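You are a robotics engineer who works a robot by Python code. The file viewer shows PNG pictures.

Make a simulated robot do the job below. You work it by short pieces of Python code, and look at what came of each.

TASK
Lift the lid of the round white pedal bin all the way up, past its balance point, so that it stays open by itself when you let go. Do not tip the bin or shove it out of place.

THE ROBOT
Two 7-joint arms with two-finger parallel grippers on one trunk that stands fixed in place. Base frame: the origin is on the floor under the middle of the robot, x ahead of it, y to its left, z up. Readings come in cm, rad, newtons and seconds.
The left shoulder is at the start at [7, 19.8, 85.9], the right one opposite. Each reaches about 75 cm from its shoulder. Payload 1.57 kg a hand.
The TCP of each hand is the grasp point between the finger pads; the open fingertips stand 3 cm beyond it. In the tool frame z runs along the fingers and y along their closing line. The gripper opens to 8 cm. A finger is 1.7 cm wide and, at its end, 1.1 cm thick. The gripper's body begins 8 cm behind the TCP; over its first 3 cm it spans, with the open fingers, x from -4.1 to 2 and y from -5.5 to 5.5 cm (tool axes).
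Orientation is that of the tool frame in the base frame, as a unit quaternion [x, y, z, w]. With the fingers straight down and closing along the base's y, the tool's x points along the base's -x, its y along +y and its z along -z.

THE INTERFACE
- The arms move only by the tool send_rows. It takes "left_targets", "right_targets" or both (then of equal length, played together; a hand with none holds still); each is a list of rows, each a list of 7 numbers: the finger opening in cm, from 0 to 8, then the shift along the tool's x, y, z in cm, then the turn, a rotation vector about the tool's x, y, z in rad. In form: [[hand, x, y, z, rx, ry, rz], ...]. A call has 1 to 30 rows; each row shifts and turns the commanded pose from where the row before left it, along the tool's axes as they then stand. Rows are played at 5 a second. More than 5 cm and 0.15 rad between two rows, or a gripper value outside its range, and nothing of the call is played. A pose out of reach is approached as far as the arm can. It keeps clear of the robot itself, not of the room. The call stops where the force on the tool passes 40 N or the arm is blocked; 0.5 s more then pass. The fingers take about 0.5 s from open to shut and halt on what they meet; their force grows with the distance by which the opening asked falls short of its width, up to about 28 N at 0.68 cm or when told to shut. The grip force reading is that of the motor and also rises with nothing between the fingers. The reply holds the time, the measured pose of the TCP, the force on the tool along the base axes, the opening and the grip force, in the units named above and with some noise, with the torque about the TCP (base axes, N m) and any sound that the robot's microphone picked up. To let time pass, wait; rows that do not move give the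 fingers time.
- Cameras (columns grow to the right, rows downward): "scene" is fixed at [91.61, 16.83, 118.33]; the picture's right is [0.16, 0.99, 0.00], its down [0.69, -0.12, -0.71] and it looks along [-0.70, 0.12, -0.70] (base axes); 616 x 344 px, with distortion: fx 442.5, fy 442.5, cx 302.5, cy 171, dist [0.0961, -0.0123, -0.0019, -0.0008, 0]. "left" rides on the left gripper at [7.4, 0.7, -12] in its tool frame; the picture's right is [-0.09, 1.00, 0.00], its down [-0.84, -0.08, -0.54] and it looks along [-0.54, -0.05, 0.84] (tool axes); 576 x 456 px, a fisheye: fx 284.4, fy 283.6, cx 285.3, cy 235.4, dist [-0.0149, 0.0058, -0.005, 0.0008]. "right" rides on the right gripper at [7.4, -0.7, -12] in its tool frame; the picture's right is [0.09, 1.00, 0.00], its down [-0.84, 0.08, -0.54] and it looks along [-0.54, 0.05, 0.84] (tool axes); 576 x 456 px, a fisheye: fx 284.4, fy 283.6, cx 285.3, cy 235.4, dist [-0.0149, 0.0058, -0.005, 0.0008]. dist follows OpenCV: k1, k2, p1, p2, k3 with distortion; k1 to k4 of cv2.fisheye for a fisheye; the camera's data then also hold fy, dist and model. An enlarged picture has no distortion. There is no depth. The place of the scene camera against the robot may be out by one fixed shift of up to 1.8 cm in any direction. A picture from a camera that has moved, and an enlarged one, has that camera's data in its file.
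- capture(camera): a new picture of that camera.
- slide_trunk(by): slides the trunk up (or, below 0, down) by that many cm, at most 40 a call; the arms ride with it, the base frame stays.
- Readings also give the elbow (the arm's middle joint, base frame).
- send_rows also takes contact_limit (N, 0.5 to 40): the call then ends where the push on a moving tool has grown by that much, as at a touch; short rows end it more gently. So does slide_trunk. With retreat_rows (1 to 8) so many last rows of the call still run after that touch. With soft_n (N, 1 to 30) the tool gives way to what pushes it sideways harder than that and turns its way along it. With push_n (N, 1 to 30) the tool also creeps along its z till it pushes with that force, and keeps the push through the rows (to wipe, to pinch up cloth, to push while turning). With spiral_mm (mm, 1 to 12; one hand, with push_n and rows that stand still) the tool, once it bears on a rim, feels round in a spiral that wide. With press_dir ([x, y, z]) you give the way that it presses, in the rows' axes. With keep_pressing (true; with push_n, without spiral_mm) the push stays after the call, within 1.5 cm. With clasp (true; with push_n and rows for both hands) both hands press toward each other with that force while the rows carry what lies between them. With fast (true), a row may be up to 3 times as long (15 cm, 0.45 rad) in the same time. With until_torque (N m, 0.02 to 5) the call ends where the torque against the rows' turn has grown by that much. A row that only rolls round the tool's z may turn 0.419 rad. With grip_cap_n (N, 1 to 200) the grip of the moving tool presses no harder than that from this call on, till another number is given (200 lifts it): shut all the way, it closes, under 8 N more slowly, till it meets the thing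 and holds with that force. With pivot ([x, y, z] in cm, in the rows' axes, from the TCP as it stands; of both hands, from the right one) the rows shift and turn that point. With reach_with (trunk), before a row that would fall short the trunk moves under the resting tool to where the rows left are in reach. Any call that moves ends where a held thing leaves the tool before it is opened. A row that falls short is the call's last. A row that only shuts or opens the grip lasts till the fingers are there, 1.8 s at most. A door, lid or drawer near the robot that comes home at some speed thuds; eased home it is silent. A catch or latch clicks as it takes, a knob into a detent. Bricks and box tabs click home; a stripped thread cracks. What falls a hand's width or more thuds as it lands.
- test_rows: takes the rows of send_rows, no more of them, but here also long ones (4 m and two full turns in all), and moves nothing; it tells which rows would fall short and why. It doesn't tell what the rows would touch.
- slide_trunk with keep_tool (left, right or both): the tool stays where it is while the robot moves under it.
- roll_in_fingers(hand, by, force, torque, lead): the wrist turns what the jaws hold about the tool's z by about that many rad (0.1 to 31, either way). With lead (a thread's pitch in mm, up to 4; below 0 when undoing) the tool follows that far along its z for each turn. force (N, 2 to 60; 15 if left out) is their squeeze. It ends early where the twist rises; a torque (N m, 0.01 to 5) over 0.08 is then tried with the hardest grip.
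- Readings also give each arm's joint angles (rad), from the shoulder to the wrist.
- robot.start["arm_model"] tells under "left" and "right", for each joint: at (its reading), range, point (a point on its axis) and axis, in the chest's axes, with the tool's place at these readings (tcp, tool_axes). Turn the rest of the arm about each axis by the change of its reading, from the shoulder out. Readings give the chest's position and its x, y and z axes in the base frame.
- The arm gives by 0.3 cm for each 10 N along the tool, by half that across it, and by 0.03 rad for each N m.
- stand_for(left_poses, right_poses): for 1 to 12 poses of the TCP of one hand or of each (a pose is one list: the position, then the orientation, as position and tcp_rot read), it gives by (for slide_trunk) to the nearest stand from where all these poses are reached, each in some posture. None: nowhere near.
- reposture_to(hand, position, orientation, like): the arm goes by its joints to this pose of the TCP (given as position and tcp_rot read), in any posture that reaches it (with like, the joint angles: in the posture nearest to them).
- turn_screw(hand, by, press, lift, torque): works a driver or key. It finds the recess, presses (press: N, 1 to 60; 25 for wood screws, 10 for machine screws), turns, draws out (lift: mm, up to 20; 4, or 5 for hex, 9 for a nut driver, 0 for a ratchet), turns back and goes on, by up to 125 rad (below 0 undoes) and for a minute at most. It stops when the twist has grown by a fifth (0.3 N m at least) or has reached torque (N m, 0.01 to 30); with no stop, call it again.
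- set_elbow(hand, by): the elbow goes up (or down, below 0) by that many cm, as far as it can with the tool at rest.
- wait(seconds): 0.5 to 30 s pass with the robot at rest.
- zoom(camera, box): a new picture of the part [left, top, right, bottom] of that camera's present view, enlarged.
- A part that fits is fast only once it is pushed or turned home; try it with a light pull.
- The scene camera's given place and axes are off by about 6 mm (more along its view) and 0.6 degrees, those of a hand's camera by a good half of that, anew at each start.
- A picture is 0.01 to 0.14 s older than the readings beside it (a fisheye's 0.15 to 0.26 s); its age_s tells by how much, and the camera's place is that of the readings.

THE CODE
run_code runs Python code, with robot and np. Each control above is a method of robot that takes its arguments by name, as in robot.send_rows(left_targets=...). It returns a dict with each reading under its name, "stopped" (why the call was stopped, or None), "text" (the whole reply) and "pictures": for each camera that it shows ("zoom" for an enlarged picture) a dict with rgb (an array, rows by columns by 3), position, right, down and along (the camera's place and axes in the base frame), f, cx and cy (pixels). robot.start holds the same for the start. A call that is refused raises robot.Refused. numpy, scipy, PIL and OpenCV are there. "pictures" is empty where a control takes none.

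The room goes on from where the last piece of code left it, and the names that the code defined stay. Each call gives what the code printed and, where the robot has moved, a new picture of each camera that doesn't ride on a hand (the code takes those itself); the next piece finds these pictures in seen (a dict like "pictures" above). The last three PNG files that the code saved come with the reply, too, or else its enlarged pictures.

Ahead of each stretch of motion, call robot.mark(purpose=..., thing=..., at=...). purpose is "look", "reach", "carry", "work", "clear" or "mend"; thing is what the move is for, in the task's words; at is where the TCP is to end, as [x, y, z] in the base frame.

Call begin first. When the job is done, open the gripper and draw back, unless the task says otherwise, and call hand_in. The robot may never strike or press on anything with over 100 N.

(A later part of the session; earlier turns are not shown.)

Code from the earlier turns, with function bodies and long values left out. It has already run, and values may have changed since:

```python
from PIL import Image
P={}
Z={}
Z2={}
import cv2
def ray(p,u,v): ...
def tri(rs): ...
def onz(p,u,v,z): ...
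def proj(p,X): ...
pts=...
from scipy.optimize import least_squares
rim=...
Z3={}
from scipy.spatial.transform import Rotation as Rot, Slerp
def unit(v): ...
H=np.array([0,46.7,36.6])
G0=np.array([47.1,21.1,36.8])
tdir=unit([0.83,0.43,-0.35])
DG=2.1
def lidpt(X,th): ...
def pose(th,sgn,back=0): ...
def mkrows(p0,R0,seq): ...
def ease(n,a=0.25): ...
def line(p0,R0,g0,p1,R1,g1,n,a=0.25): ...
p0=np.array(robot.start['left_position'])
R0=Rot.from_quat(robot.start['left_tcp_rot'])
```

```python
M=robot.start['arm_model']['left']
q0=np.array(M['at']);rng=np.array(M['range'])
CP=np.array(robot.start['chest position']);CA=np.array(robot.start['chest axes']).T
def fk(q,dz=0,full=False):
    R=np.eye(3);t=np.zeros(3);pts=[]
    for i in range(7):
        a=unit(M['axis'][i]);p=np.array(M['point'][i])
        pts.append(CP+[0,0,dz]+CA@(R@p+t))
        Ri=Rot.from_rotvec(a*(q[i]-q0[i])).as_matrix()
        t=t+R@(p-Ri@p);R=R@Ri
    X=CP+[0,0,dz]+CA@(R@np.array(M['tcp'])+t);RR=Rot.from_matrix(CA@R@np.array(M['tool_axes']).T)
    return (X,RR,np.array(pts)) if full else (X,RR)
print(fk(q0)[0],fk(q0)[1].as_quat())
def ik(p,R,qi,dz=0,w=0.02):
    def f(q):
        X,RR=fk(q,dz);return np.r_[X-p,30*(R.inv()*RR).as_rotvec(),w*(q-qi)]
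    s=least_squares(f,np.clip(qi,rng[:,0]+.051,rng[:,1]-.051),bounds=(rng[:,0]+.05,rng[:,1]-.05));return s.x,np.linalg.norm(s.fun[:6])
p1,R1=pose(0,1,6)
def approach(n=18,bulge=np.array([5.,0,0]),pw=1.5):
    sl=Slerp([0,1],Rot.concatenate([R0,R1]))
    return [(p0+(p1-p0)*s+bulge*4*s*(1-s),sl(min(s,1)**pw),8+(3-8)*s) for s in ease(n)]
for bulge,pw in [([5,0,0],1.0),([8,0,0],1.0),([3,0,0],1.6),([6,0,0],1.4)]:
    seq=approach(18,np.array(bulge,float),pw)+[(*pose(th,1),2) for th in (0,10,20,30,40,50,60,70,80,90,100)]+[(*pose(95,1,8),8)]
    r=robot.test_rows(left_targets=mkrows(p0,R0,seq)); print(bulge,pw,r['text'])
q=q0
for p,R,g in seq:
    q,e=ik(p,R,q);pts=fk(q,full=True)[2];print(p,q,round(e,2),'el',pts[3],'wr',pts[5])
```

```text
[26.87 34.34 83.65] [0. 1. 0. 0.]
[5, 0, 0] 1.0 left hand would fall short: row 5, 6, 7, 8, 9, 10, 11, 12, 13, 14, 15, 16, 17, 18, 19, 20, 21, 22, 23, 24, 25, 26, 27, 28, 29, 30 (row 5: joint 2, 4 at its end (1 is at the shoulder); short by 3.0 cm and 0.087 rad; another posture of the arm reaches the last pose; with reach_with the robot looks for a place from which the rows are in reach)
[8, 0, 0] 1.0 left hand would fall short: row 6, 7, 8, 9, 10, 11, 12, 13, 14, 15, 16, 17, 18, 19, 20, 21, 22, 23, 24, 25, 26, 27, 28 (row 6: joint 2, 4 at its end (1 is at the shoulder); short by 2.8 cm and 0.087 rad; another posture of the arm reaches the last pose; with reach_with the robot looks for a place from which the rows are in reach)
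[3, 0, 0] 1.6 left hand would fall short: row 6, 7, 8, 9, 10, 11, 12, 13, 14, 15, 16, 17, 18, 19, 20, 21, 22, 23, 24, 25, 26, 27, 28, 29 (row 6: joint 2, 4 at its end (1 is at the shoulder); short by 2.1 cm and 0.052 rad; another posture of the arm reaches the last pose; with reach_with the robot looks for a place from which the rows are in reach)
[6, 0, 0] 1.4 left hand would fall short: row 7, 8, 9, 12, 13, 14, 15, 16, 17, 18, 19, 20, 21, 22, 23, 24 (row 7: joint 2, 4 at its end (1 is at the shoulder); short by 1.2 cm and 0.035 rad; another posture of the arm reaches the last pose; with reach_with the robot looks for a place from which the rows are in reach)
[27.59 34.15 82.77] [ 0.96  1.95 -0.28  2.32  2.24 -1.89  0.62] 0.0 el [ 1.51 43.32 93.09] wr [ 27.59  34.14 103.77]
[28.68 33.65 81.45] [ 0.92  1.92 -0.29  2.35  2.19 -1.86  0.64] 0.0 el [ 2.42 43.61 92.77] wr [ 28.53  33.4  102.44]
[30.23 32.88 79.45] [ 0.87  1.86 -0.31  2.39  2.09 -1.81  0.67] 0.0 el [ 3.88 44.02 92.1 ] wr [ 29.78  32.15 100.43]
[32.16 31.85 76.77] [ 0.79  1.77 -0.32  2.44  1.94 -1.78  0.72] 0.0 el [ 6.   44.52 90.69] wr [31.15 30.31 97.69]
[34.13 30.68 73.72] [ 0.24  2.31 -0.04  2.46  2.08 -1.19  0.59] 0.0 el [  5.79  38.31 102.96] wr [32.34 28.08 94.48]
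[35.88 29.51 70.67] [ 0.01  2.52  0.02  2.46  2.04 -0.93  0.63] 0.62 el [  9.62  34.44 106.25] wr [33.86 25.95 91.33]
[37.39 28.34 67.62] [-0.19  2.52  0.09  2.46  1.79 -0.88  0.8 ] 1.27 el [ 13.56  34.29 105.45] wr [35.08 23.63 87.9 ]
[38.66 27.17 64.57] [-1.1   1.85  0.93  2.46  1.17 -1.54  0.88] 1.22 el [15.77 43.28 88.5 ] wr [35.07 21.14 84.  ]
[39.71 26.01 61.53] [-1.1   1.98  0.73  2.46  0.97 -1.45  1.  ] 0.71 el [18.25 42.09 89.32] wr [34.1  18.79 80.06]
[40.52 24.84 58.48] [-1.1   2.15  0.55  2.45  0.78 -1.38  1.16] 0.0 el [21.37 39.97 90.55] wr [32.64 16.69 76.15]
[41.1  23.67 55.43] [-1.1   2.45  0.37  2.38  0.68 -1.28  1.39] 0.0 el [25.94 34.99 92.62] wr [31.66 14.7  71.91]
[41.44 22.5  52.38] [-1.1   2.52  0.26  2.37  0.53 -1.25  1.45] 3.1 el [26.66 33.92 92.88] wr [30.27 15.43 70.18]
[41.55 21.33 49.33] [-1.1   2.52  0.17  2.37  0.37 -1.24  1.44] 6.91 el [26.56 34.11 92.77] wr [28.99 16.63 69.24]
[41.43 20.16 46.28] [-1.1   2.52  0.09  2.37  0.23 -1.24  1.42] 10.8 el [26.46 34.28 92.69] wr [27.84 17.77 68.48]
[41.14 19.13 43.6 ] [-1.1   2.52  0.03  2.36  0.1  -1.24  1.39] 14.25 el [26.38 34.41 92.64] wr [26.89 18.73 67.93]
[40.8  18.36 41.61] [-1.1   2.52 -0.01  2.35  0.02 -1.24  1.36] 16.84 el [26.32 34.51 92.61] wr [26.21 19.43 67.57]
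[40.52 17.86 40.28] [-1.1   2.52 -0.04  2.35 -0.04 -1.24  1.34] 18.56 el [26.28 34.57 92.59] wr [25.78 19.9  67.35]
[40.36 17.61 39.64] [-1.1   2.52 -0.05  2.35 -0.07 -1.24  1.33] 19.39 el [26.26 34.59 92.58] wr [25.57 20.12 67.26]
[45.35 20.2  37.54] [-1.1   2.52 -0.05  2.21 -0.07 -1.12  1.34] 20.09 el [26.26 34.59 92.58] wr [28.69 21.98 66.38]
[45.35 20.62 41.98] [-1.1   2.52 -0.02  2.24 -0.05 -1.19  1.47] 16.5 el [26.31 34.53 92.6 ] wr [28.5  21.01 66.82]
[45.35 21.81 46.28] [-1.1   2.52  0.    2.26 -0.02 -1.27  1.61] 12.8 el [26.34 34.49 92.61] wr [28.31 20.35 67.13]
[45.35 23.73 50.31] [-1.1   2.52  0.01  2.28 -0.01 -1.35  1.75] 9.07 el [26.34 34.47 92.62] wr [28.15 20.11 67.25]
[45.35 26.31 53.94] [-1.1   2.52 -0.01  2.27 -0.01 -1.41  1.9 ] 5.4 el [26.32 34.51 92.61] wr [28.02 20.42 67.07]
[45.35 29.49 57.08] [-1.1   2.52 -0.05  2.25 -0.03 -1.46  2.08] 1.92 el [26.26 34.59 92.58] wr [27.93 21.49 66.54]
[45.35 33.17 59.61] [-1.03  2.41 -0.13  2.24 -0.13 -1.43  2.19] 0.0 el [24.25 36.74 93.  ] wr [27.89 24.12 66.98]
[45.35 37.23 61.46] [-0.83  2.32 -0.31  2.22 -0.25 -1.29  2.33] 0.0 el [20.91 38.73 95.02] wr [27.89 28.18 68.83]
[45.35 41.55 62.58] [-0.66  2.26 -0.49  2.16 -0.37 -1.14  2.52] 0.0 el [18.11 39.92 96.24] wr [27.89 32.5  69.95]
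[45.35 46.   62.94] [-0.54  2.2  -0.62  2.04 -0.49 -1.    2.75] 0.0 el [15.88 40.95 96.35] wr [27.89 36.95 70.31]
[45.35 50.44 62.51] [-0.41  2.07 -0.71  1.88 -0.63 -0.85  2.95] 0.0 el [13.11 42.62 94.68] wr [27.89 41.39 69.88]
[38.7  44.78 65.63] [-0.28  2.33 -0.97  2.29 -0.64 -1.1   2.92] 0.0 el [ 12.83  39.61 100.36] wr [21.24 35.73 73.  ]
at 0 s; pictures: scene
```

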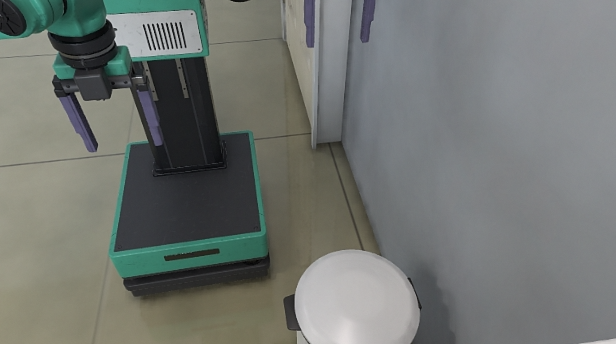

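```python
rs=np.random.RandomState(0)
sols=[]
for k in range(25):
    qi=np.clip(q0+rs.randn(7)*0.9,rng[:,0]+.1,rng[:,1]-.1)
    q,e=ik(p1,R1,qi)
    if e<0.05:
        def f(qq):
            X,RR=fk(qq);return np.r_[X-p1,30*(R1.inv()*RR).as_rotvec(),0.3*(qq-q0)]
        q=least_squares(f,q,bounds=(rng[:,0]+.04,rng[:,1]-.04)).x
        if not any(np.abs(q-s).max()<0.1 for s in sols): sols.append(q)
for q in sols:
    pts=fk(q,full=True)[2];print(q,np.linalg.norm(q-q0).round(2),'el',pts[3],'wr',pts[5])
qa=min(sols,key=lambda q:np.linalg.norm(q-q0))
for s in np.linspace(0,1,11):
    X,RR,pts=fk(q0+(qa-q0)*s,full=True);print(round(s,1),X,RR.as_matrix()[:,2],'el',pts[3],'wr',pts[5])
q=qa
for th in range(0,101,10):
    q,e=ik(*pose(th,1),q);pts=fk(q,full=True)[2];print(th,q,round(e,2),'el',pts[3],'wr',pts[5])
```

```text
[ 0.07  0.51 -1.05  1.67  2.22  1.38 -2.89] 5.21 el [10.12 29.92 63.12] wr [22.9   8.58 46.99]
[ 0.7   0.48 -2.17  1.41 -0.34 -1.67  1.  ] 3.71 el [20.74 29.37 67.15] wr [22.91  8.56 47.03]
0.0 [26.87 34.34 83.65] [ 0.  0. -1.] el [ 0.95 43.13 93.25] wr [ 26.85  34.34 104.65]
0.1 [31.14 37.53 79.39] [-0.02  0.01 -1.  ] el [ 4.34 44.35 90.92] wr [ 31.6   37.32 100.38]
0.2 [34.45 40.12 73.66] [-0.08  0.07 -0.99] el [ 7.62 44.88 88.27] wr [36.03 38.72 94.55]
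0.3 [36.65 41.88 67.18] [-0.14  0.17 -0.98] el [10.67 44.72 85.4 ] wr [39.65 38.34 87.66]
0.4 [37.88 42.76 60.71] [-0.2   0.31 -0.93] el [13.41 43.91 82.41] wr [42.04 36.21 80.22]
0.5 [38.6  42.68 54.87] [-0.21  0.48 -0.85] el [15.75 42.5  79.39] wr [42.9  32.57 72.77]
0.6 [39.3  41.42 49.99] [-0.13  0.65 -0.75] el [17.65 40.57 76.46] wr [42.06 27.79 65.73]
0.7 [40.25 38.59 46.12] [ 0.04  0.77 -0.64] el [19.08 38.2  73.7 ] wr [39.44 22.39 59.46]
0.8 [41.28 33.73 43.13] [ 0.29  0.8  -0.53] el [20.06 35.49 71.19] wr [35.14 16.97 54.2 ]
0.9 [41.67 26.64 40.96] [ 0.58  0.69 -0.43] el [20.6  32.52 68.99] wr [29.46 12.17 50.06]
1.0 [40.37 17.61 39.65] [ 0.83  0.43 -0.35] el [20.74 29.37 67.15] wr [22.91  8.56 47.03]
0 [ 0.73  0.44 -2.17  1.19 -0.3  -1.46  1.05] 0.0 el [21.52 28.5  67.32] wr [27.89 11.15 44.91]
10 [ 0.79  0.59 -2.11  1.45 -0.35 -1.54  1.1 ] 0.0 el [21.71 31.7  69.34] wr [27.89 11.58 49.35]
20 [ 0.84  0.73 -2.06  1.66 -0.39 -1.58  1.15] 0.0 el [21.17 34.7  71.4 ] wr [27.89 12.76 53.65]
30 [ 0.88  0.88 -2.02  1.84 -0.42 -1.58  1.22] 0.0 el [19.94 37.56 73.62] wr [27.89 14.68 57.68]
40 [ 0.91  1.05 -1.98  1.99 -0.44 -1.54  1.29] 0.0 el [18.   40.19 76.04] wr [27.89 17.27 61.31]
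50 [ 0.94  1.22 -1.94  2.1  -0.45 -1.45  1.39] 0.0 el [15.38 42.4  78.63] wr [27.89 20.45 64.44]
60 [ 0.97  1.39 -1.9   2.17 -0.46 -1.32  1.51] 0.0 el [12.31 43.97 81.22] wr [27.89 24.13 66.98]
70 [ 1.    1.55 -1.88  2.18 -0.47 -1.17  1.66] 0.0 el [ 9.24 44.78 83.52] wr [27.89 28.19 68.83]
80 [ 1.03  1.67 -1.86  2.13 -0.49 -0.99  1.85] 0.0 el [ 6.69 44.98 85.23] wr [27.89 32.5  69.95]
90 [ 1.06  1.75 -1.86  2.03 -0.53 -0.82  2.09] 0.0 el [ 5.03 44.91 86.15] wr [27.89 36.95 70.31]
100 [ 1.1   1.78 -1.89  1.88 -0.63 -0.66  2.39] 0.0 el [ 4.38 44.85 86.31] wr [27.89 41.39 69.88]
at 0 s; pictures: none, as the robot has not moved
```

```python
def approach(n=18,bulge=np.array([5.,0,0]),pw=1.5,pk=1.0):
    sl=Slerp([0,1],Rot.concatenate([R0,R1]))
    return [(p0+(p1-p0)*s+bulge*4*min(s,1)**pk*(1-min(s,1)**pk),sl(min(s,1)**pw),8+(3-8)*s) for s in ease(n)]
for bulge,pw,pk in [([8,0,0],1.5,1),([9,2,0],1.4,1),([8,3,0],1.5,1),([6,3,0],1.8,1),([10,4,0],1.2,1),([12,4,0],1.0,1),([8,0,0],1.8,0.85),([10,0,0],1.5,1)]:
    seq=approach(18,np.array(bulge,float),pw,pk)+[(*pose(th,1),2) for th in (0,10,20,30,40,50,60,70,80,90,100)]+[(*pose(95,1,8),8)]
    rows=mkrows(p0,R0,seq)
    r=robot.test_rows(left_targets=rows); print(bulge,pw,pk,np.linalg.norm(np.array(rows)[:18,4:],axis=1).max().round(3),r['text'][:200])
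```

```text
[8, 0, 0] 1.5 1 0.149 left hand would fall short: row 12, 13, 14, 15, 16, 17, 18, 19, 20, 21, 22, 23, 24 (row 12: joint 1, 2 at its end (1 is at the shoulder); short by 1.3 cm and 0.052 rad; another posture of the arm reac
[9, 2, 0] 1.4 1 0.142 left hand would fall short: row 12, 13, 14, 15, 16, 17, 18, 19, 20, 21, 22, 23, 24 (row 12: joint 1, 2 at its end (1 is at the shoulder); short by 1.0 cm and 0.035 rad; another posture of the arm reac
[8, 3, 0] 1.5 1 0.149 left hand would fall short: row 13, 14, 15, 16, 17, 18, 19, 20, 21, 22, 23, 24 (row 13: joint 1, 2 at its end (1 is at the shoulder); short by 3.7 cm and 0.157 rad; another posture of the arm reaches 
[6, 3, 0] 1.8 1 0.169 every row is in reach
[10, 4, 0] 1.2 1 0.127 left hand would fall short: row 12, 13, 14, 15, 16, 17, 18, 19, 20, 21, 22, 23, 24 (row 12: joint 1, 2 at its end (1 is at the shoulder); short by 0.9 cm and 0.035 rad; another posture of the arm reac
[12, 4, 0] 1.0 1 0.11 left hand would fall short: row 12, 13, 14, 15, 16, 17, 18, 19, 20, 21, 22, 23, 24 (row 12: joint 1, 2 at its end (1 is at the shoulder); short by 1.7 cm and 0.052 rad; another posture of the arm reac
[8, 0, 0] 1.8 0.85 0.169 left hand would fall short: row 12, 13, 14, 15, 16, 17, 18, 19, 20, 21, 22, 23, 24 (row 12: joint 1, 2 at its end (1 is at the shoulder); short by 0.6 cm and 0.017 rad; another posture of the arm reac
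[10, 0, 0] 1.5 1 0.149 left hand would fall short: row 12, 13, 14, 15, 16, 17, 18, 19, 20, 21, 22, 23, 24 (row 12: joint 1, 2 at its end (1 is at the shoulder); short by 1.6 cm and 0.07 rad; another posture of the arm reach
at 0 s; pictures: scene
```

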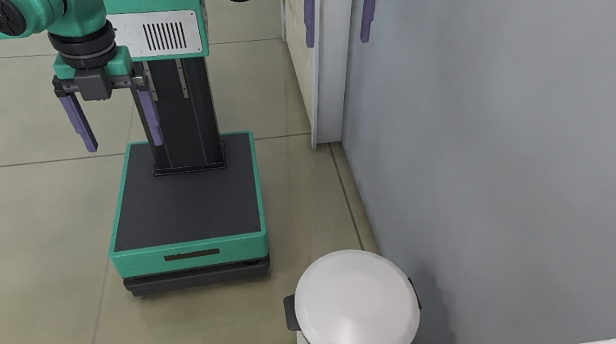

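```python
N=10
def fast_fk(q):
    R=np.eye(3);t=np.zeros(3)
    for i in range(7):
        Ri=cv2.Rodrigues(AX[i]*(q[i]-q0[i]))[0]
        t=t+R@(PT[i]-Ri@PT[i]);R=R@Ri
    return CP+CA@(R@TC+t),CA@R@TA
AX=[unit(a) for a in M['axis']];PT=np.array(M['point']);TC=np.array(M['tcp']);TA=np.array(M['tool_axes']).T
def optpath(wp,wr):
    def f(x):
        Q=np.vstack([q0,x.reshape(N-1,7),qa]);F=[fast_fk(q) for q in Q]
        X=np.array([a for a,b in F]);RR=np.array([b for a,b in F])
        return np.r_[np.diff(Q,axis=0).ravel(),wp*np.diff(X,axis=0).ravel(),wr*np.diff(RR,axis=0).ravel()]
    x0=np.array([q0+(qa-q0)*s for s in np.linspace(0,1,N+1)[1:-1]]).ravel()
    s=least_squares(f,x0,bounds=(np.tile(rng[:,0]+.08,N-1),np.tile(rng[:,1]-.19,N-1)),max_nfev=40)
    return np.vstack([q0,s.x.reshape(N-1,7),qa])
Q=optpath(0.15,1.5)
for q in Q:
    X,RR,pts=fk(q,full=True);print(q,X,RR.as_matrix()[:,2],'rv',(R0.inv()*RR).as_rotvec(),'wr',pts[5])
```

```text
[ 0.98  1.97 -0.27  2.31  2.28 -1.92  0.62] [26.87 34.34 83.65] [ 0.  0. -1.] rv [-0. -0. -0.] wr [ 26.85  34.34 104.65]
[ 0.98  1.76 -0.44  2.32  2.09 -1.93  0.64] [30.   33.52 78.95] [-0.06 -0.   -1.  ] rv [0.   0.05 0.07] wr [31.17 33.63 99.91]
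[ 1.    1.58 -0.62  2.32  1.88 -1.93  0.65] [32.85 32.32 74.14] [-0.09  0.04 -1.  ] rv [-0.03  0.09  0.14] wr [34.78 31.56 95.04]
[ 1.    1.42 -0.82  2.32  1.63 -1.93  0.66] [35.25 30.77 69.37] [-0.1   0.13 -0.99] rv [-0.12  0.11  0.22] wr [37.31 28.07 90.09]
[ 0.99  1.27 -1.02  2.32  1.35 -1.93  0.68] [37.08 28.96 64.72] [-0.06  0.26 -0.97] rv [-0.25  0.1   0.3 ] wr [38.34 23.61 84.99]
[ 0.95  1.14 -1.23  2.32  1.03 -1.91  0.71] [38.25 26.99 60.24] [ 0.04  0.38 -0.92] rv [-0.4   0.04  0.39] wr [37.42 18.99 79.64]
[ 0.91  1.03 -1.45  2.29  0.68 -1.88  0.74] [38.95 25.   55.96] [ 0.18  0.48 -0.86] rv [-0.54 -0.06  0.48] wr [35.11 14.97 74.  ]
[ 0.86  0.9  -1.67  2.17  0.35 -1.84  0.78] [39.5  23.06 51.73] [ 0.34  0.54 -0.77] rv [-0.69 -0.18  0.58] wr [32.28 11.69 67.84]
[ 0.82  0.77 -1.86  1.99  0.07 -1.79  0.83] [39.91 21.16 47.57] [ 0.52  0.56 -0.65] rv [-0.83 -0.32  0.69] wr [29.07  9.38 61.16]
[ 0.77  0.63 -2.03  1.73 -0.16 -1.73  0.91] [40.19 19.35 43.53] [ 0.69  0.53 -0.5 ] rv [-0.97 -0.48  0.81] wr [25.8   8.3  54.11]
[ 0.7   0.48 -2.17  1.41 -0.34 -1.67  1.  ] [40.37 17.61 39.65] [ 0.83  0.43 -0.35] rv [-1.09 -0.66  0.95] wr [22.91  8.56 47.03]
at 0 s; pictures: none, as the robot has not moved
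```

```python
from scipy.interpolate import CubicSpline
ss=np.linspace(0,1,N+1)
Xs=np.array([fk(q)[0] for q in Q]);Vs=np.array([(R0.inv()*fk(q)[1]).as_rotvec() for q in Q])
Xs+=np.outer(1-ss,p0-Xs[0])+np.outer(ss,p1-Xs[-1]);Vs+=np.outer(1-ss,-Vs[0])+np.outer(ss,(R0.inv()*R1).as_rotvec()-Vs[-1])
cx_,cv_=CubicSpline(ss,Xs),CubicSpline(ss,Vs)
def approach(n,b=np.zeros(3)): return [(cx_(s)+b*4*s*(1-s),R0*Rot.from_rotvec(cv_(s)),8+(3-8)*s) for s in ease(n)]
for b in ([0,0,0],[1,0,0],[1,1,0],[1,-1,0],[2,0,0]):
    seq=approach(18,np.array(b,float))+[(*pose(th,1),2) for th in (0,10,20,30,40,50,60,70,80,90,100)]+[(*pose(95,1,8),8)]
    rows=mkrows(p0,R0,seq)
    r=robot.test_rows(left_targets=rows); print(b,np.linalg.norm(np.array(rows)[:18,1:4],axis=1).max().round(2),np.linalg.norm(np.array(rows)[:18,4:],axis=1).max().round(3),r['text'][:200])
```

```text
[0, 0, 0] 3.93 0.165 left hand would fall short: row 12, 13, 14, 15, 16, 17, 18, 19, 20, 21, 22, 23, 24 (row 12: joint 1, 2 at its end (1 is at the shoulder); short by 2.3 cm and 0.105 rad; another posture of the arm reac
[1, 0, 0] 4.02 0.165 left hand would fall short: row 12, 13, 14, 15, 16, 17, 18, 19, 20, 21, 22, 23, 24 (row 12: joint 1, 2 at its end (1 is at the shoulder); short by 2.4 cm and 0.122 rad; another posture of the arm reac
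[1, 1, 0] 3.98 0.165 left hand would fall short: row 12, 13, 14, 15, 16, 17, 18, 19, 20, 21, 22, 23, 24 (row 12: joint 1, 2 at its end (1 is at the shoulder); short by 2.0 cm and 0.087 rad; another posture of the arm reac
[1, -1, 0] 4.06 0.165 left hand would fall short: row 12, 13, 14, 15, 16, 17, 18, 19, 20, 21, 22, 23, 24 (row 12: joint 1, 2 at its end (1 is at the shoulder); short by 2.9 cm and 0.14 rad; another posture of the arm reach
[2, 0, 0] 4.11 0.165 left hand would fall short: row 12, 13, 14, 15, 16, 17, 18, 19, 20, 21, 22, 23, 24 (row 12: joint 1, 2 at its end (1 is at the shoulder); short by 2.6 cm and 0.122 rad; another posture of the arm reac
at 0 s; pictures: scene
```

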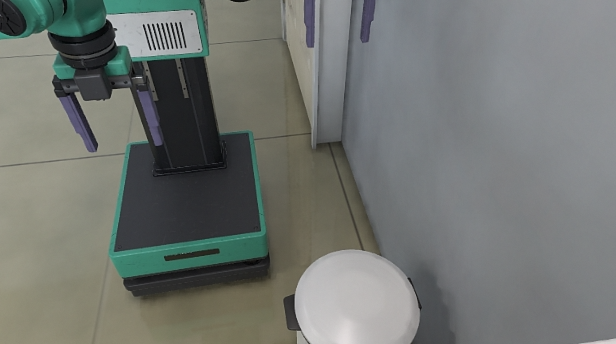

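```python
def optpath(wp,wr,wl):
    def f(x):
        Q=np.vstack([q0,x.reshape(N-1,7),qa]);F=[fast_fk(q) for q in Q]
        X=np.array([a for a,b in F]);RR=np.array([b for a,b in F])
        return np.r_[np.diff(Q,axis=0).ravel(),wp*np.diff(X,axis=0).ravel(),wr*np.diff(RR,axis=0).ravel(),wl*(Q[:,5]+1.2),wl*np.maximum(0,Q[:,3]-1.9)]
    x0=np.array([q0+(qa-q0)*s for s in np.linspace(0,1,N+1)[1:-1]]).ravel()
    s=least_squares(f,x0,bounds=(np.tile(rng[:,0]+.08,N-1),np.tile(rng[:,1]-.19,N-1)),max_nfev=40)
    return np.vstack([q0,s.x.reshape(N-1,7),qa])
def fromQ(Q,n):
    Xs=np.array([fk(q)[0] for q in Q]);Vs=np.array([(R0.inv()*fk(q)[1]).as_rotvec() for q in Q])
    Xs+=np.outer(1-ss,p0-Xs[0])+np.outer(ss,p1-Xs[-1]);Vs+=np.outer(1-ss,-Vs[0])+np.outer(ss,(R0.inv()*R1).as_rotvec()-Vs[-1])
    a,b=CubicSpline(ss,Xs),CubicSpline(ss,Vs)
    return [(a(s),R0*Rot.from_rotvec(b(s)),8+(3-8)*s) for s in ease(n)]
QS={}
for w in [(0.15,1.5,0.6),(0.1,1.0,0.5),(0.1,0.7,0.3),(0.1,1.0,0.8),(0.06,1.0,0.5)]:
    Q=QS[w]=optpath(*w)
    seq=fromQ(Q,22)+[(*pose(th,1),2) for th in (0,20,40,60,80,100)]+[(*pose(95,1,8),8)]
    rows=mkrows(p0,R0,seq)
    r=robot.test_rows(left_targets=rows); print(w,np.linalg.norm(np.array(rows)[:22,1:4],axis=1).max().round(2),np.linalg.norm(np.array(rows)[:22,4:],axis=1).max().round(3),r['text'][:200])
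    for q in Q[2:-1:2]:
        X,RR,pts=fk(q,full=True);print('   ',q,X,RR.as_matrix()[:,2],'wr',pts[5])
```

```text
(0.15, 1.5, 0.6) 3.45 0.142 every row is in reach
    [ 0.93  1.74 -0.62  2.32  1.92 -1.69  0.51] [33.48 32.79 73.21] [-0.01 -0.07 -1.  ] wr [33.7  34.25 94.16]
    [ 0.94  1.46 -1.02  2.32  1.4  -1.57  0.51] [38.24 29.88 63.06] [ 0.05  0.05 -1.  ] wr [37.29 28.75 84.01]
    [ 0.9   1.21 -1.44  2.29  0.71 -1.5   0.63] [40.55 25.98 54.06] [ 0.25  0.27 -0.93] wr [35.3  20.34 73.59]
    [ 0.82  0.89 -1.84  2.01  0.04 -1.54  0.81] [41.09 21.8  46.28] [ 0.55  0.43 -0.72] wr [29.64 12.86 61.45]
(0.1, 1.0, 0.5) 3.64 0.145 every row is in reach
    [ 0.93  1.73 -0.65  2.32  1.88 -1.67  0.55] [34.12 32.81 72.58] [ 0.01 -0.06 -1.  ] wr [33.99 34.17 93.53]
    [ 0.92  1.45 -1.04  2.32  1.33 -1.53  0.57] [38.89 29.8  62.11] [ 0.08  0.07 -0.99] wr [37.24 28.42 83.  ]
    [ 0.88  1.17 -1.45  2.23  0.68 -1.49  0.68] [41.39 25.92 52.96] [ 0.25  0.27 -0.93] wr [36.09 20.19 72.45]
    [ 0.82  0.85 -1.83  1.95  0.07 -1.54  0.83] [41.8  21.74 45.41] [ 0.53  0.44 -0.73] wr [30.71 12.5  60.67]
(0.1, 0.7, 0.3) 3.38 0.156 every row is in reach
    [ 0.96  1.67 -0.64  2.32  1.93 -1.8   0.63] [32.66 32.14 73.19] [-0.08 -0.04 -1.  ] wr [34.31 33.07 94.11]
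    [ 0.95  1.38 -1.02  2.32  1.42 -1.73  0.67] [36.84 28.95 63.13] [-0.05  0.11 -0.99] wr [37.85 26.56 83.97]
    [ 0.9   1.1  -1.42  2.25  0.79 -1.69  0.75] [39.37 25.21 54.05] [ 0.13  0.35 -0.93] wr [36.53 17.94 73.55]
    [ 0.82  0.79 -1.81  1.97  0.16 -1.69  0.85] [40.54 21.36 46.11] [ 0.46  0.52 -0.72] wr [30.96 10.49 61.31]
(0.1, 1.0, 0.8) 3.91 0.151 every row is in reach
    [ 0.88  1.79 -0.67  2.28  1.92 -1.52  0.47] [35.29 33.27 71.58] [ 0.06 -0.15 -0.99] wr [34.07 36.42 92.31]
    [ 0.88  1.48 -1.04  2.23  1.39 -1.37  0.48] [40.65 30.55 60.53] [ 0.11 -0.05 -0.99] wr [38.27 31.62 81.37]
    [ 0.87  1.19 -1.43  2.14  0.73 -1.32  0.61] [43.2 26.6 51.3] [ 0.26  0.18 -0.95] wr [37.74 22.83 71.22]
    [ 0.82  0.88 -1.81  1.92  0.08 -1.4   0.81] [42.98 22.14 44.32] [ 0.53  0.38 -0.76] wr [31.91 14.23 60.32]
(0.06, 1.0, 0.5) 4.13 0.131 every row is in reach
    [ 0.9   1.69 -0.69  2.31  1.72 -1.61  0.54] [36.54 34.16 71.32] [ 0.08  0.   -1.  ] wr [34.82 34.14 92.25]
    [ 0.88  1.39 -1.1   2.23  1.12 -1.46  0.56] [42.47 31.53 60.07] [ 0.18  0.14 -0.97] wr [38.66 28.7  80.53]
    [ 0.85  1.1  -1.48  2.08  0.52 -1.41  0.67] [44.86 27.26 50.91] [ 0.34  0.32 -0.88] wr [37.7  20.52 69.46]
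    [ 0.8   0.8  -1.83  1.82  0.01 -1.47  0.84] [44.06 22.38 44.03] [ 0.57  0.45 -0.68] wr [32.01 12.89 58.37]
at 0 s; pictures: scene
```

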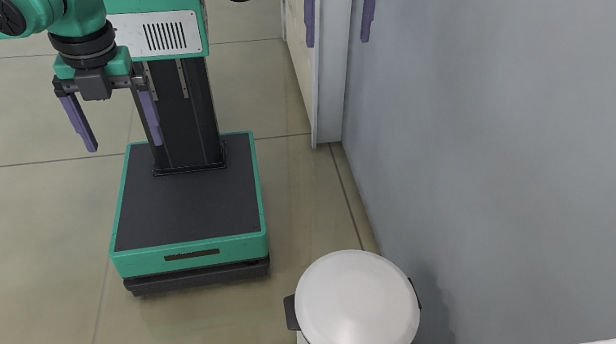

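```python
seq=fromQ(QS[(0.1,1.0,0.5)],22)
mn=99
for p,R,g in seq:
    for sy in(1,-1):
        for sx in (1,-1):
            X=p+R.apply([sx*.85,sy*(g/2+1.1),3])
            d=np.hypot(max(0,np.hypot(X[0]-49.4,X[1]-34.7)-12.3),max(0,X[2]-39)); mn=min(mn,d)
print('min clearance',mn)
assert mn>2
robot.mark(purpose='reach',thing='lid of the pedal bin',at=[float(v) for v in pose(0,1)[0]])
r=robot.send_rows(left_targets=mkrows(p0,R0,seq)); print(r['text'])
cur=(p1,R1)
def save(p,name,k=2): Image.fromarray(p['rgb']).resize((p['rgb'].shape[1]*k,p['rgb'].shape[0]*k),Image.LANCZOS).save(name+'.png')
L1=robot.capture(camera='left')['pictures']['left'];save(L1,'left')
```

```text
min clearance 3.2182610094903192
clock: 5.3
left_position: [40.35, 17.68, 39.67]
left_tcp_rot: [0.428, 0.702, 0.486, 0.295]
left_contact_force: [0.6, 0.4, 0.0]
left_moment: [0.0, 0.0, 0.02]
left_finger_gap: 2.89
left_gripper_force: 0.0
left_joint angles: [0.347, 0.538, -1.656, 1.354, -0.716, -1.52, 0.771]
left_elbow: [14.72, 30.52, 64.16]
right_position: [39.09, -0.02, 76.57]
right_tcp_rot: [-0.001, 1.0, -0.001, 0.0]
right_contact_force: [-1.6, 0.0, 0.1]
right_moment: [0.01, 0.0, 0.02]
right_finger_gap: 8.01
right_gripper_force: 0.0
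right_joint angles: [1.768, 0.386, -1.433, 1.52, -1.396, 1.789, -1.976]
right_elbow: [30.5, -26.47, 91.28]
left joints allow a turn about the tool's z of: [4.189, -2.269]
trunk travel left (down, up): [-43.2, 50.8]
chest position: [0.23, -0.07, 85.89]
chest axes: [[1.0, 0.0, -0.0022], [0.0, 1.0, -0.0004], [0.0022, 0.0004, 1.0]]
at 5 s; pictures: scene, left.png
```

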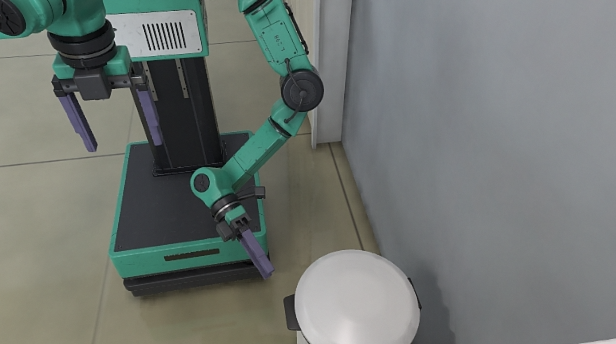

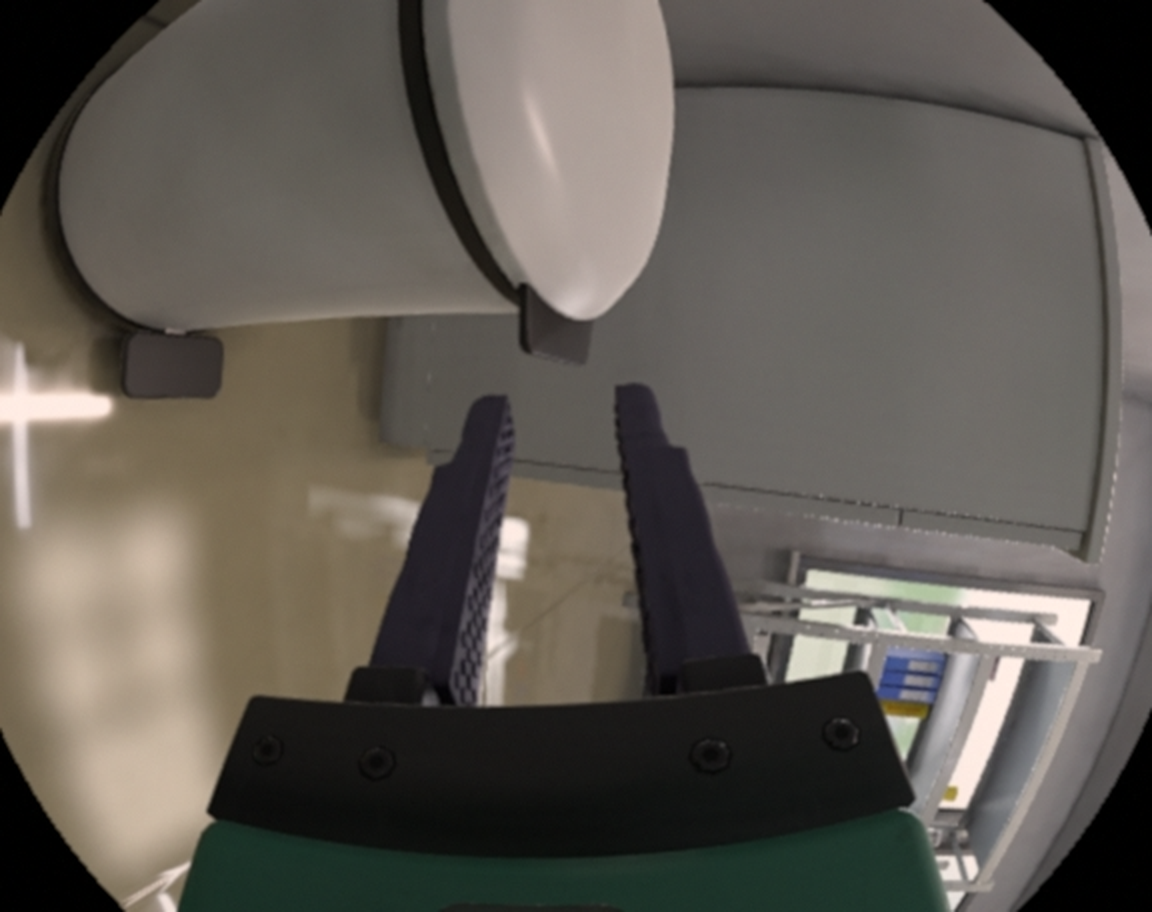

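```python
Z4={}
for c,box in [('scene',[225,262,345,336]),('left',[225,120,335,230]),('right',[330,125,410,205])]:
    rr=robot.zoom(camera=c,box=box)
    p=rr['pictures']['zoom']; Z4[c]=p; save(p,'z'+c)
pm=np.array(r['left_position']);Rm=Rot.from_quat(r['left_tcp_rot']);g=r['left_finger_gap']
tips=np.array([pm+Rm.apply([sx*.85,sy*g/2,3]) for sy in(-1,1) for sx in (1,-1)])
tab=np.array([[45.62,23.08,37.1],[53.12,23.07,37.1],[46.1,20.58,37.1],[52.65,20.58,37.1]])
print(tips)
for c in Z4: print(c,'tips',2*proj(Z4[c],tips),'tab',2*proj(Z4[c],tab))
```

```text
[[42.   19.49 37.26]
 [42.78 17.98 37.26]
 [42.91 19.96 39.96]
 [43.69 18.45 39.96]]
scene tips [[528.57 181.49]
 [463.74 222.89]
 [550.14 147.26]
 [483.67 189.55]] tab [[716.36 308.43]
 [773.02 639.92]
 [603.38 345.97]
 [647.16 637.29]]
left tips [[ 347.55  773.21]
 [ 387.73 1022.66]
 [ 832.79  731.05]
 [ 847.31  984.84]] tab [[592.35 287.52]
 [880.55 462.59]
 [590.74 654.28]
 [844.12 721.44]]
right tips [[766.09 319.96]
 [650.49 364.4 ]
 [840.5  435.5 ]
 [720.14 480.72]] tab [[ 920.32  581.87]
 [ 773.02 1028.4 ]
 [ 751.95  597.76]
 [ 633.63  989.38]]
at 5 s; pictures: zscene.png, zleft.png, zright.png
```

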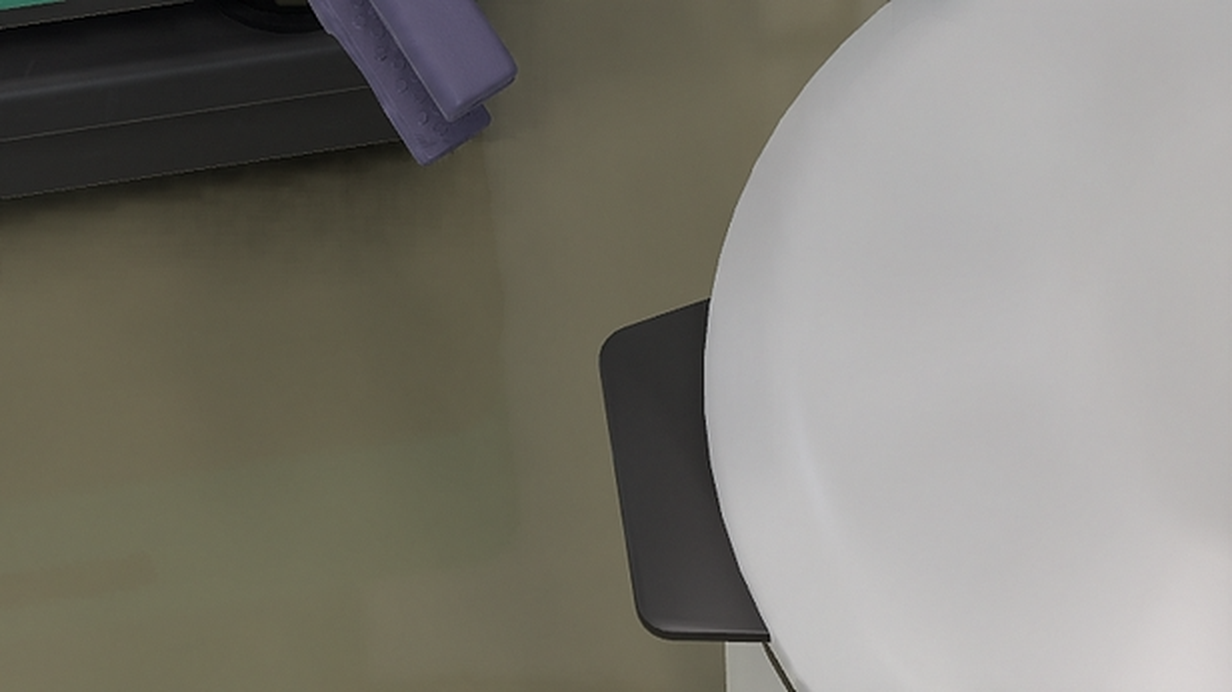

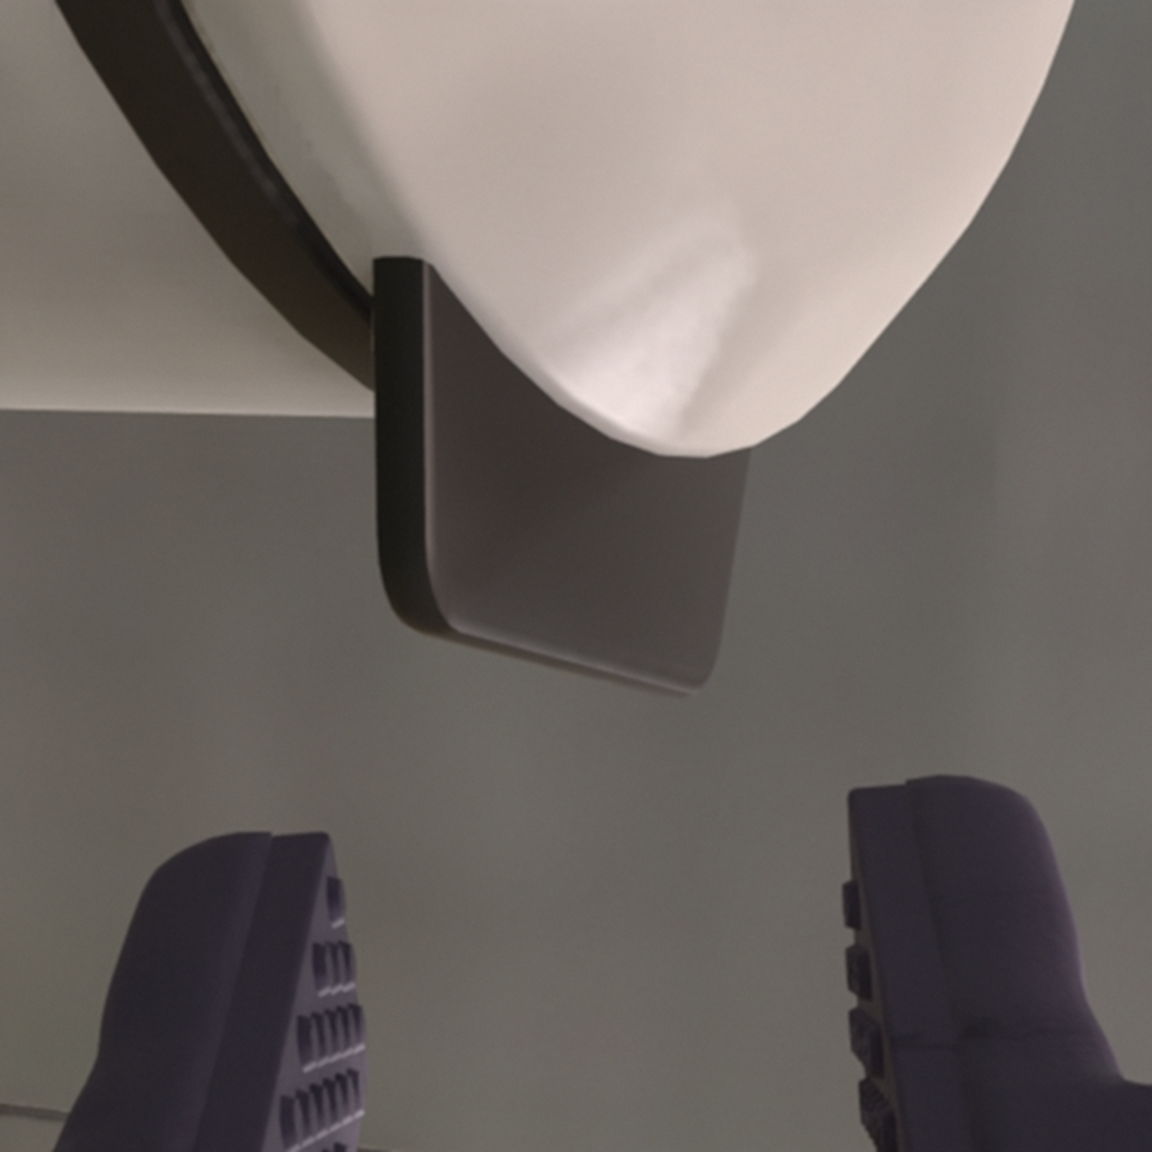

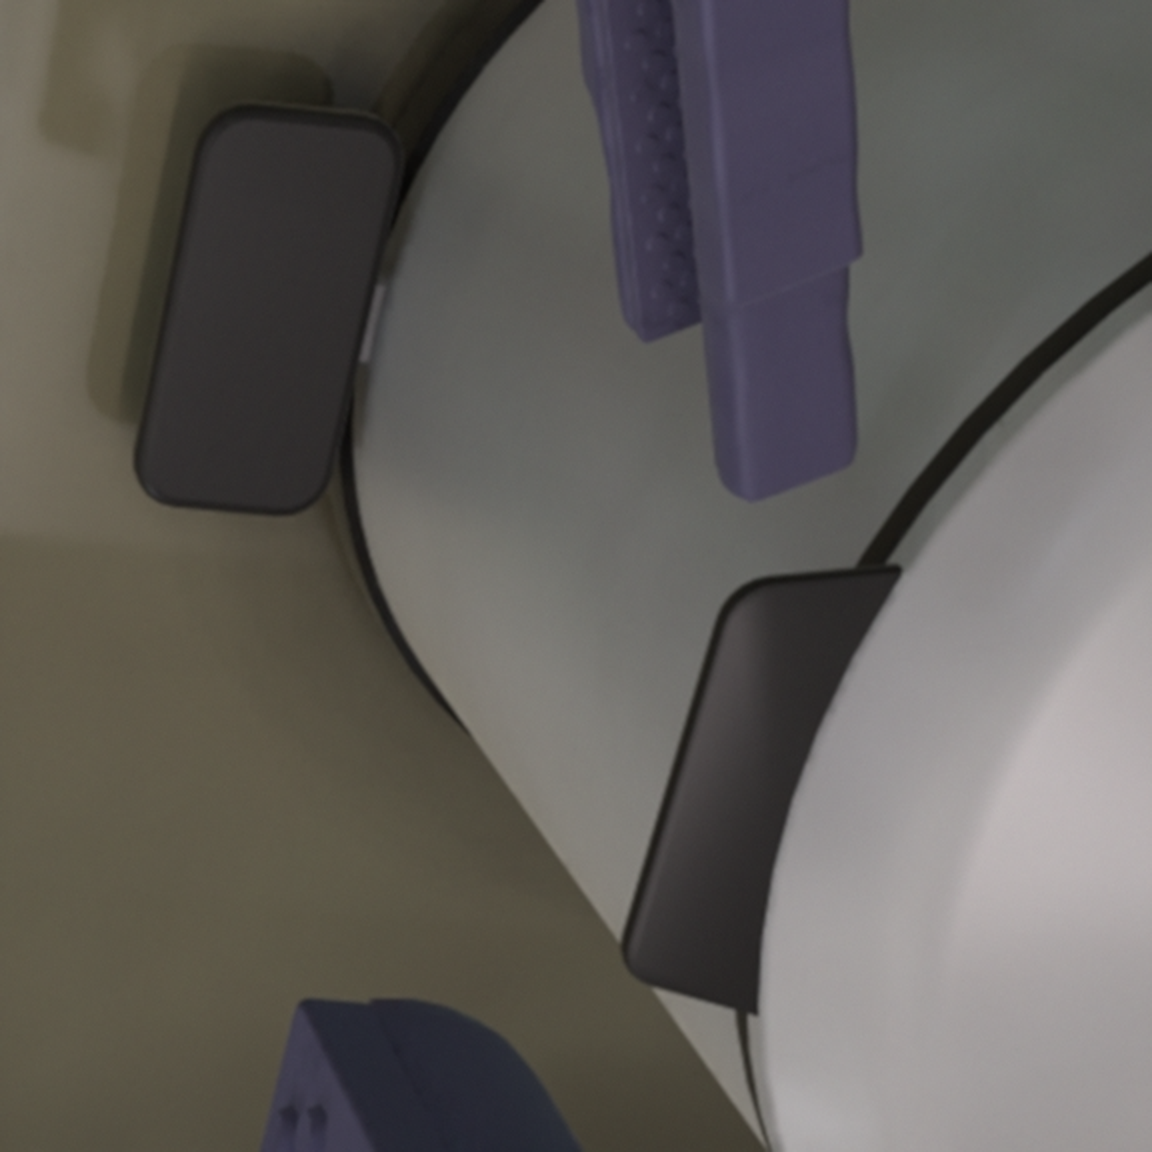

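```python
obs=[] # (cam, pic, name, u, v)
for k,v in {'rn':dict(scene=(480,129),left=(483,381),right=(636,342)),'rf':dict(scene=(557,566),right=(453,903)),
 'on':dict(scene=(332,180),left=(323,424),right=(424,360)),'of':dict(scene=(388,564),left=(400,801),right=(280,856))}.items():
    for c in v: obs.append((c,Z2[c],k,v[c][0]/2,v[c][1]/2))
for k,uv in {'rn':(429,262),'on':(430,622),'of':(713,693),'t0':(329,833),'t2':(850,790)}.items(): obs.append(('left',Z4['left'],k,uv[0]/2,uv[1]/2))
for k,uv in {'rn':(710,298),'t0':(491,121),'t1':(425,166),'t2':(515,82),'t3':(450,124)}.items(): obs.append(('scene',Z4['scene'],k,uv[0]/2,uv[1]/2))
for k,uv in {'rn':(901,573),'rf':(757,1014),'t1':(647,342)}.items(): obs.append(('right',Z4['right'],k,uv[0]/2,uv[1]/2))
for k,v in {'hn':dict(scene=(558,160),left=(615,455),right=(694,567)),'hf':dict(scene=(700,526),left=(600,850),right=(470,957))}.items():
    for c in v: obs.append((c,Z3[c],k,v[c][0]/2,v[c][1]/2))
names=['rn','rf','on','of','hn','hf'];cams=['scene','left','right']
def corr(p,e):
    B=np.stack([p['right'],p['down'],p['along']],1);B2=B@Rot.from_rotvec(e[3:]).as_matrix()
    q=dict(p);q['position']=p['position']+B@e[:3];q['right'],q['down'],q['along']=B2.T;return q
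def f(x):
    E={c:x[6*i:6*i+6] for i,c in enumerate(cams)};X={n:x[18+3*i:21+3*i] for i,n in enumerate(names)}
    L=x[-1]
    for i,(sy,sx) in enumerate([(-1,1),(-1,-1),(1,1),(1,-1)]): X['t%d'%i]=pm+Rm.apply([sx*.85,sy*(g/2+.1),L])
    res=[]
    for c,p,k,u,v in obs:
        o,d=ray(corr(p,E[c]),u,v);res+=list(np.cross(X[k]-o,d)/0.07)
    for c in cams: res+=list(E[c][:3]/(1.0 if c=='scene' else .25))+list(E[c][3:]/np.radians(.5 if c=='scene' else .3))
    return np.r_[res,(L-3)/.3]
x0=np.r_[np.zeros(18),tab.ravel(),46,46.8,37,52.6,46.9,37,3]
s=least_squares(f,x0);x=s.x;E={c:x[6*i:6*i+6] for i,c in enumerate(cams)}
print(s.cost,np.abs(s.fun).max(),x[-1])
for c in cams: print(c,E[c][:3],np.degrees(E[c][3:]))
for i,n in enumerate(names): print(n,x[18+3*i:21+3*i])
zt=x[20]
for c in rim:
    X=np.array([onz(corr(Z[c],E[c]),u,v,zt) for u,v in rim[c]])
    s=least_squares(lambda q:np.hypot(X[:,0]-q[0],X[:,1]-q[1])-q[2],[50,35,12]);print(c,s.x)
print('wall',onz(corr(Z['left'],E['left']),483,250,0),onz(corr(Z['right'],E['right']),322,215,0),onz(corr(P['scene'],E['scene']),380,250,0))
```

```text
7.479506145714071 1.272735867080318 2.9467467291750147
scene [ 0.45  0.86 -0.16] [-0.26  0.25  0.19]
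left [-0.08 -0.25  0.19] [ 0.23  0.38 -0.14]
right [-0.13  0.1  -0.11] [-0.12  0.17  0.13]
rn [46.11 23.61 35.62]
rf [53.76 23.6  35.61]
on [46.6  21.07 35.6 ]
of [53.28 21.08 35.61]
hn [46.64 47.88 36.04]
hf [53.34 47.88 36.05]
scene [49.94 35.5  12.46]
left [50.12 35.42 12.49]
right [49.91 35.49 12.59]
wall [56.72 55.43  0.  ] [40.08 55.78  0.  ] [15.51 55.48  0.  ]
at 5 s; pictures: none, as the robot has not moved
```

```python
H=np.array([0,47.8,35.2]); G0=np.array([47.7,21.4,35.45])
p2,R2=pose(0,1)
mid=p2-3.5*tdir
seq=[((1-s)**2*p1+2*s*(1-s)*mid+s*s*p2,R2,3.0 if s<0.6 else 2.0) for s in ease(7,0.3)]
robot.mark(purpose='reach',thing='lid of the pedal bin',at=[float(v) for v in p2])
r=robot.send_rows(left_targets=mkrows(*cur,seq)); print(p2,r['text'])
cur=(p2,R2)
Z5={}
for c,box in [('scene',[235,268,355,342]),('left',[215,135,345,265])]:
    p=robot.zoom(camera=c,box=box)['pictures']['zoom']; Z5[c]=p; save(p,'z'+c)
```

```text
[45.95 20.5  36.19] clock: 7.5
left_position: [46.04, 20.51, 36.15]
left_tcp_rot: [0.426, 0.701, 0.489, 0.296]
left_contact_force: [0.6, 0.0, -0.9]
left_moment: [-0.01, 0.02, 0.0]
left_finger_gap: 2.03
left_gripper_force: 0.0
left_joint angles: [0.436, 0.436, -1.677, 1.016, -0.661, -1.302, 0.89]
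left_elbow: [16.68, 27.87, 64.37]
right_position: [39.09, -0.02, 76.57]
right_tcp_rot: [-0.001, 1.0, -0.001, 0.0]
right_contact_force: [-0.7, 0.1, -0.6]
right_moment: [0.01, 0.01, 0.05]
right_finger_gap: 8.01
right_gripper_force: 0.0
right_joint angles: [1.766, 0.386, -1.433, 1.52, -1.396, 1.789, -1.974]
right_elbow: [30.74, -26.4, 91.07]
left joints allow a turn about the tool's z of: [4.189, -2.269]
trunk travel left (down, up): [-43.2, 50.8]
chest position: [0.16, -0.01, 85.96]
chest axes: [[1.0, 0.0, -0.0024], [0.0, 1.0, -0.0004], [0.0024, 0.0004, 1.0]]
at 8 s; pictures: scene, zscene.png, zleft.png
```

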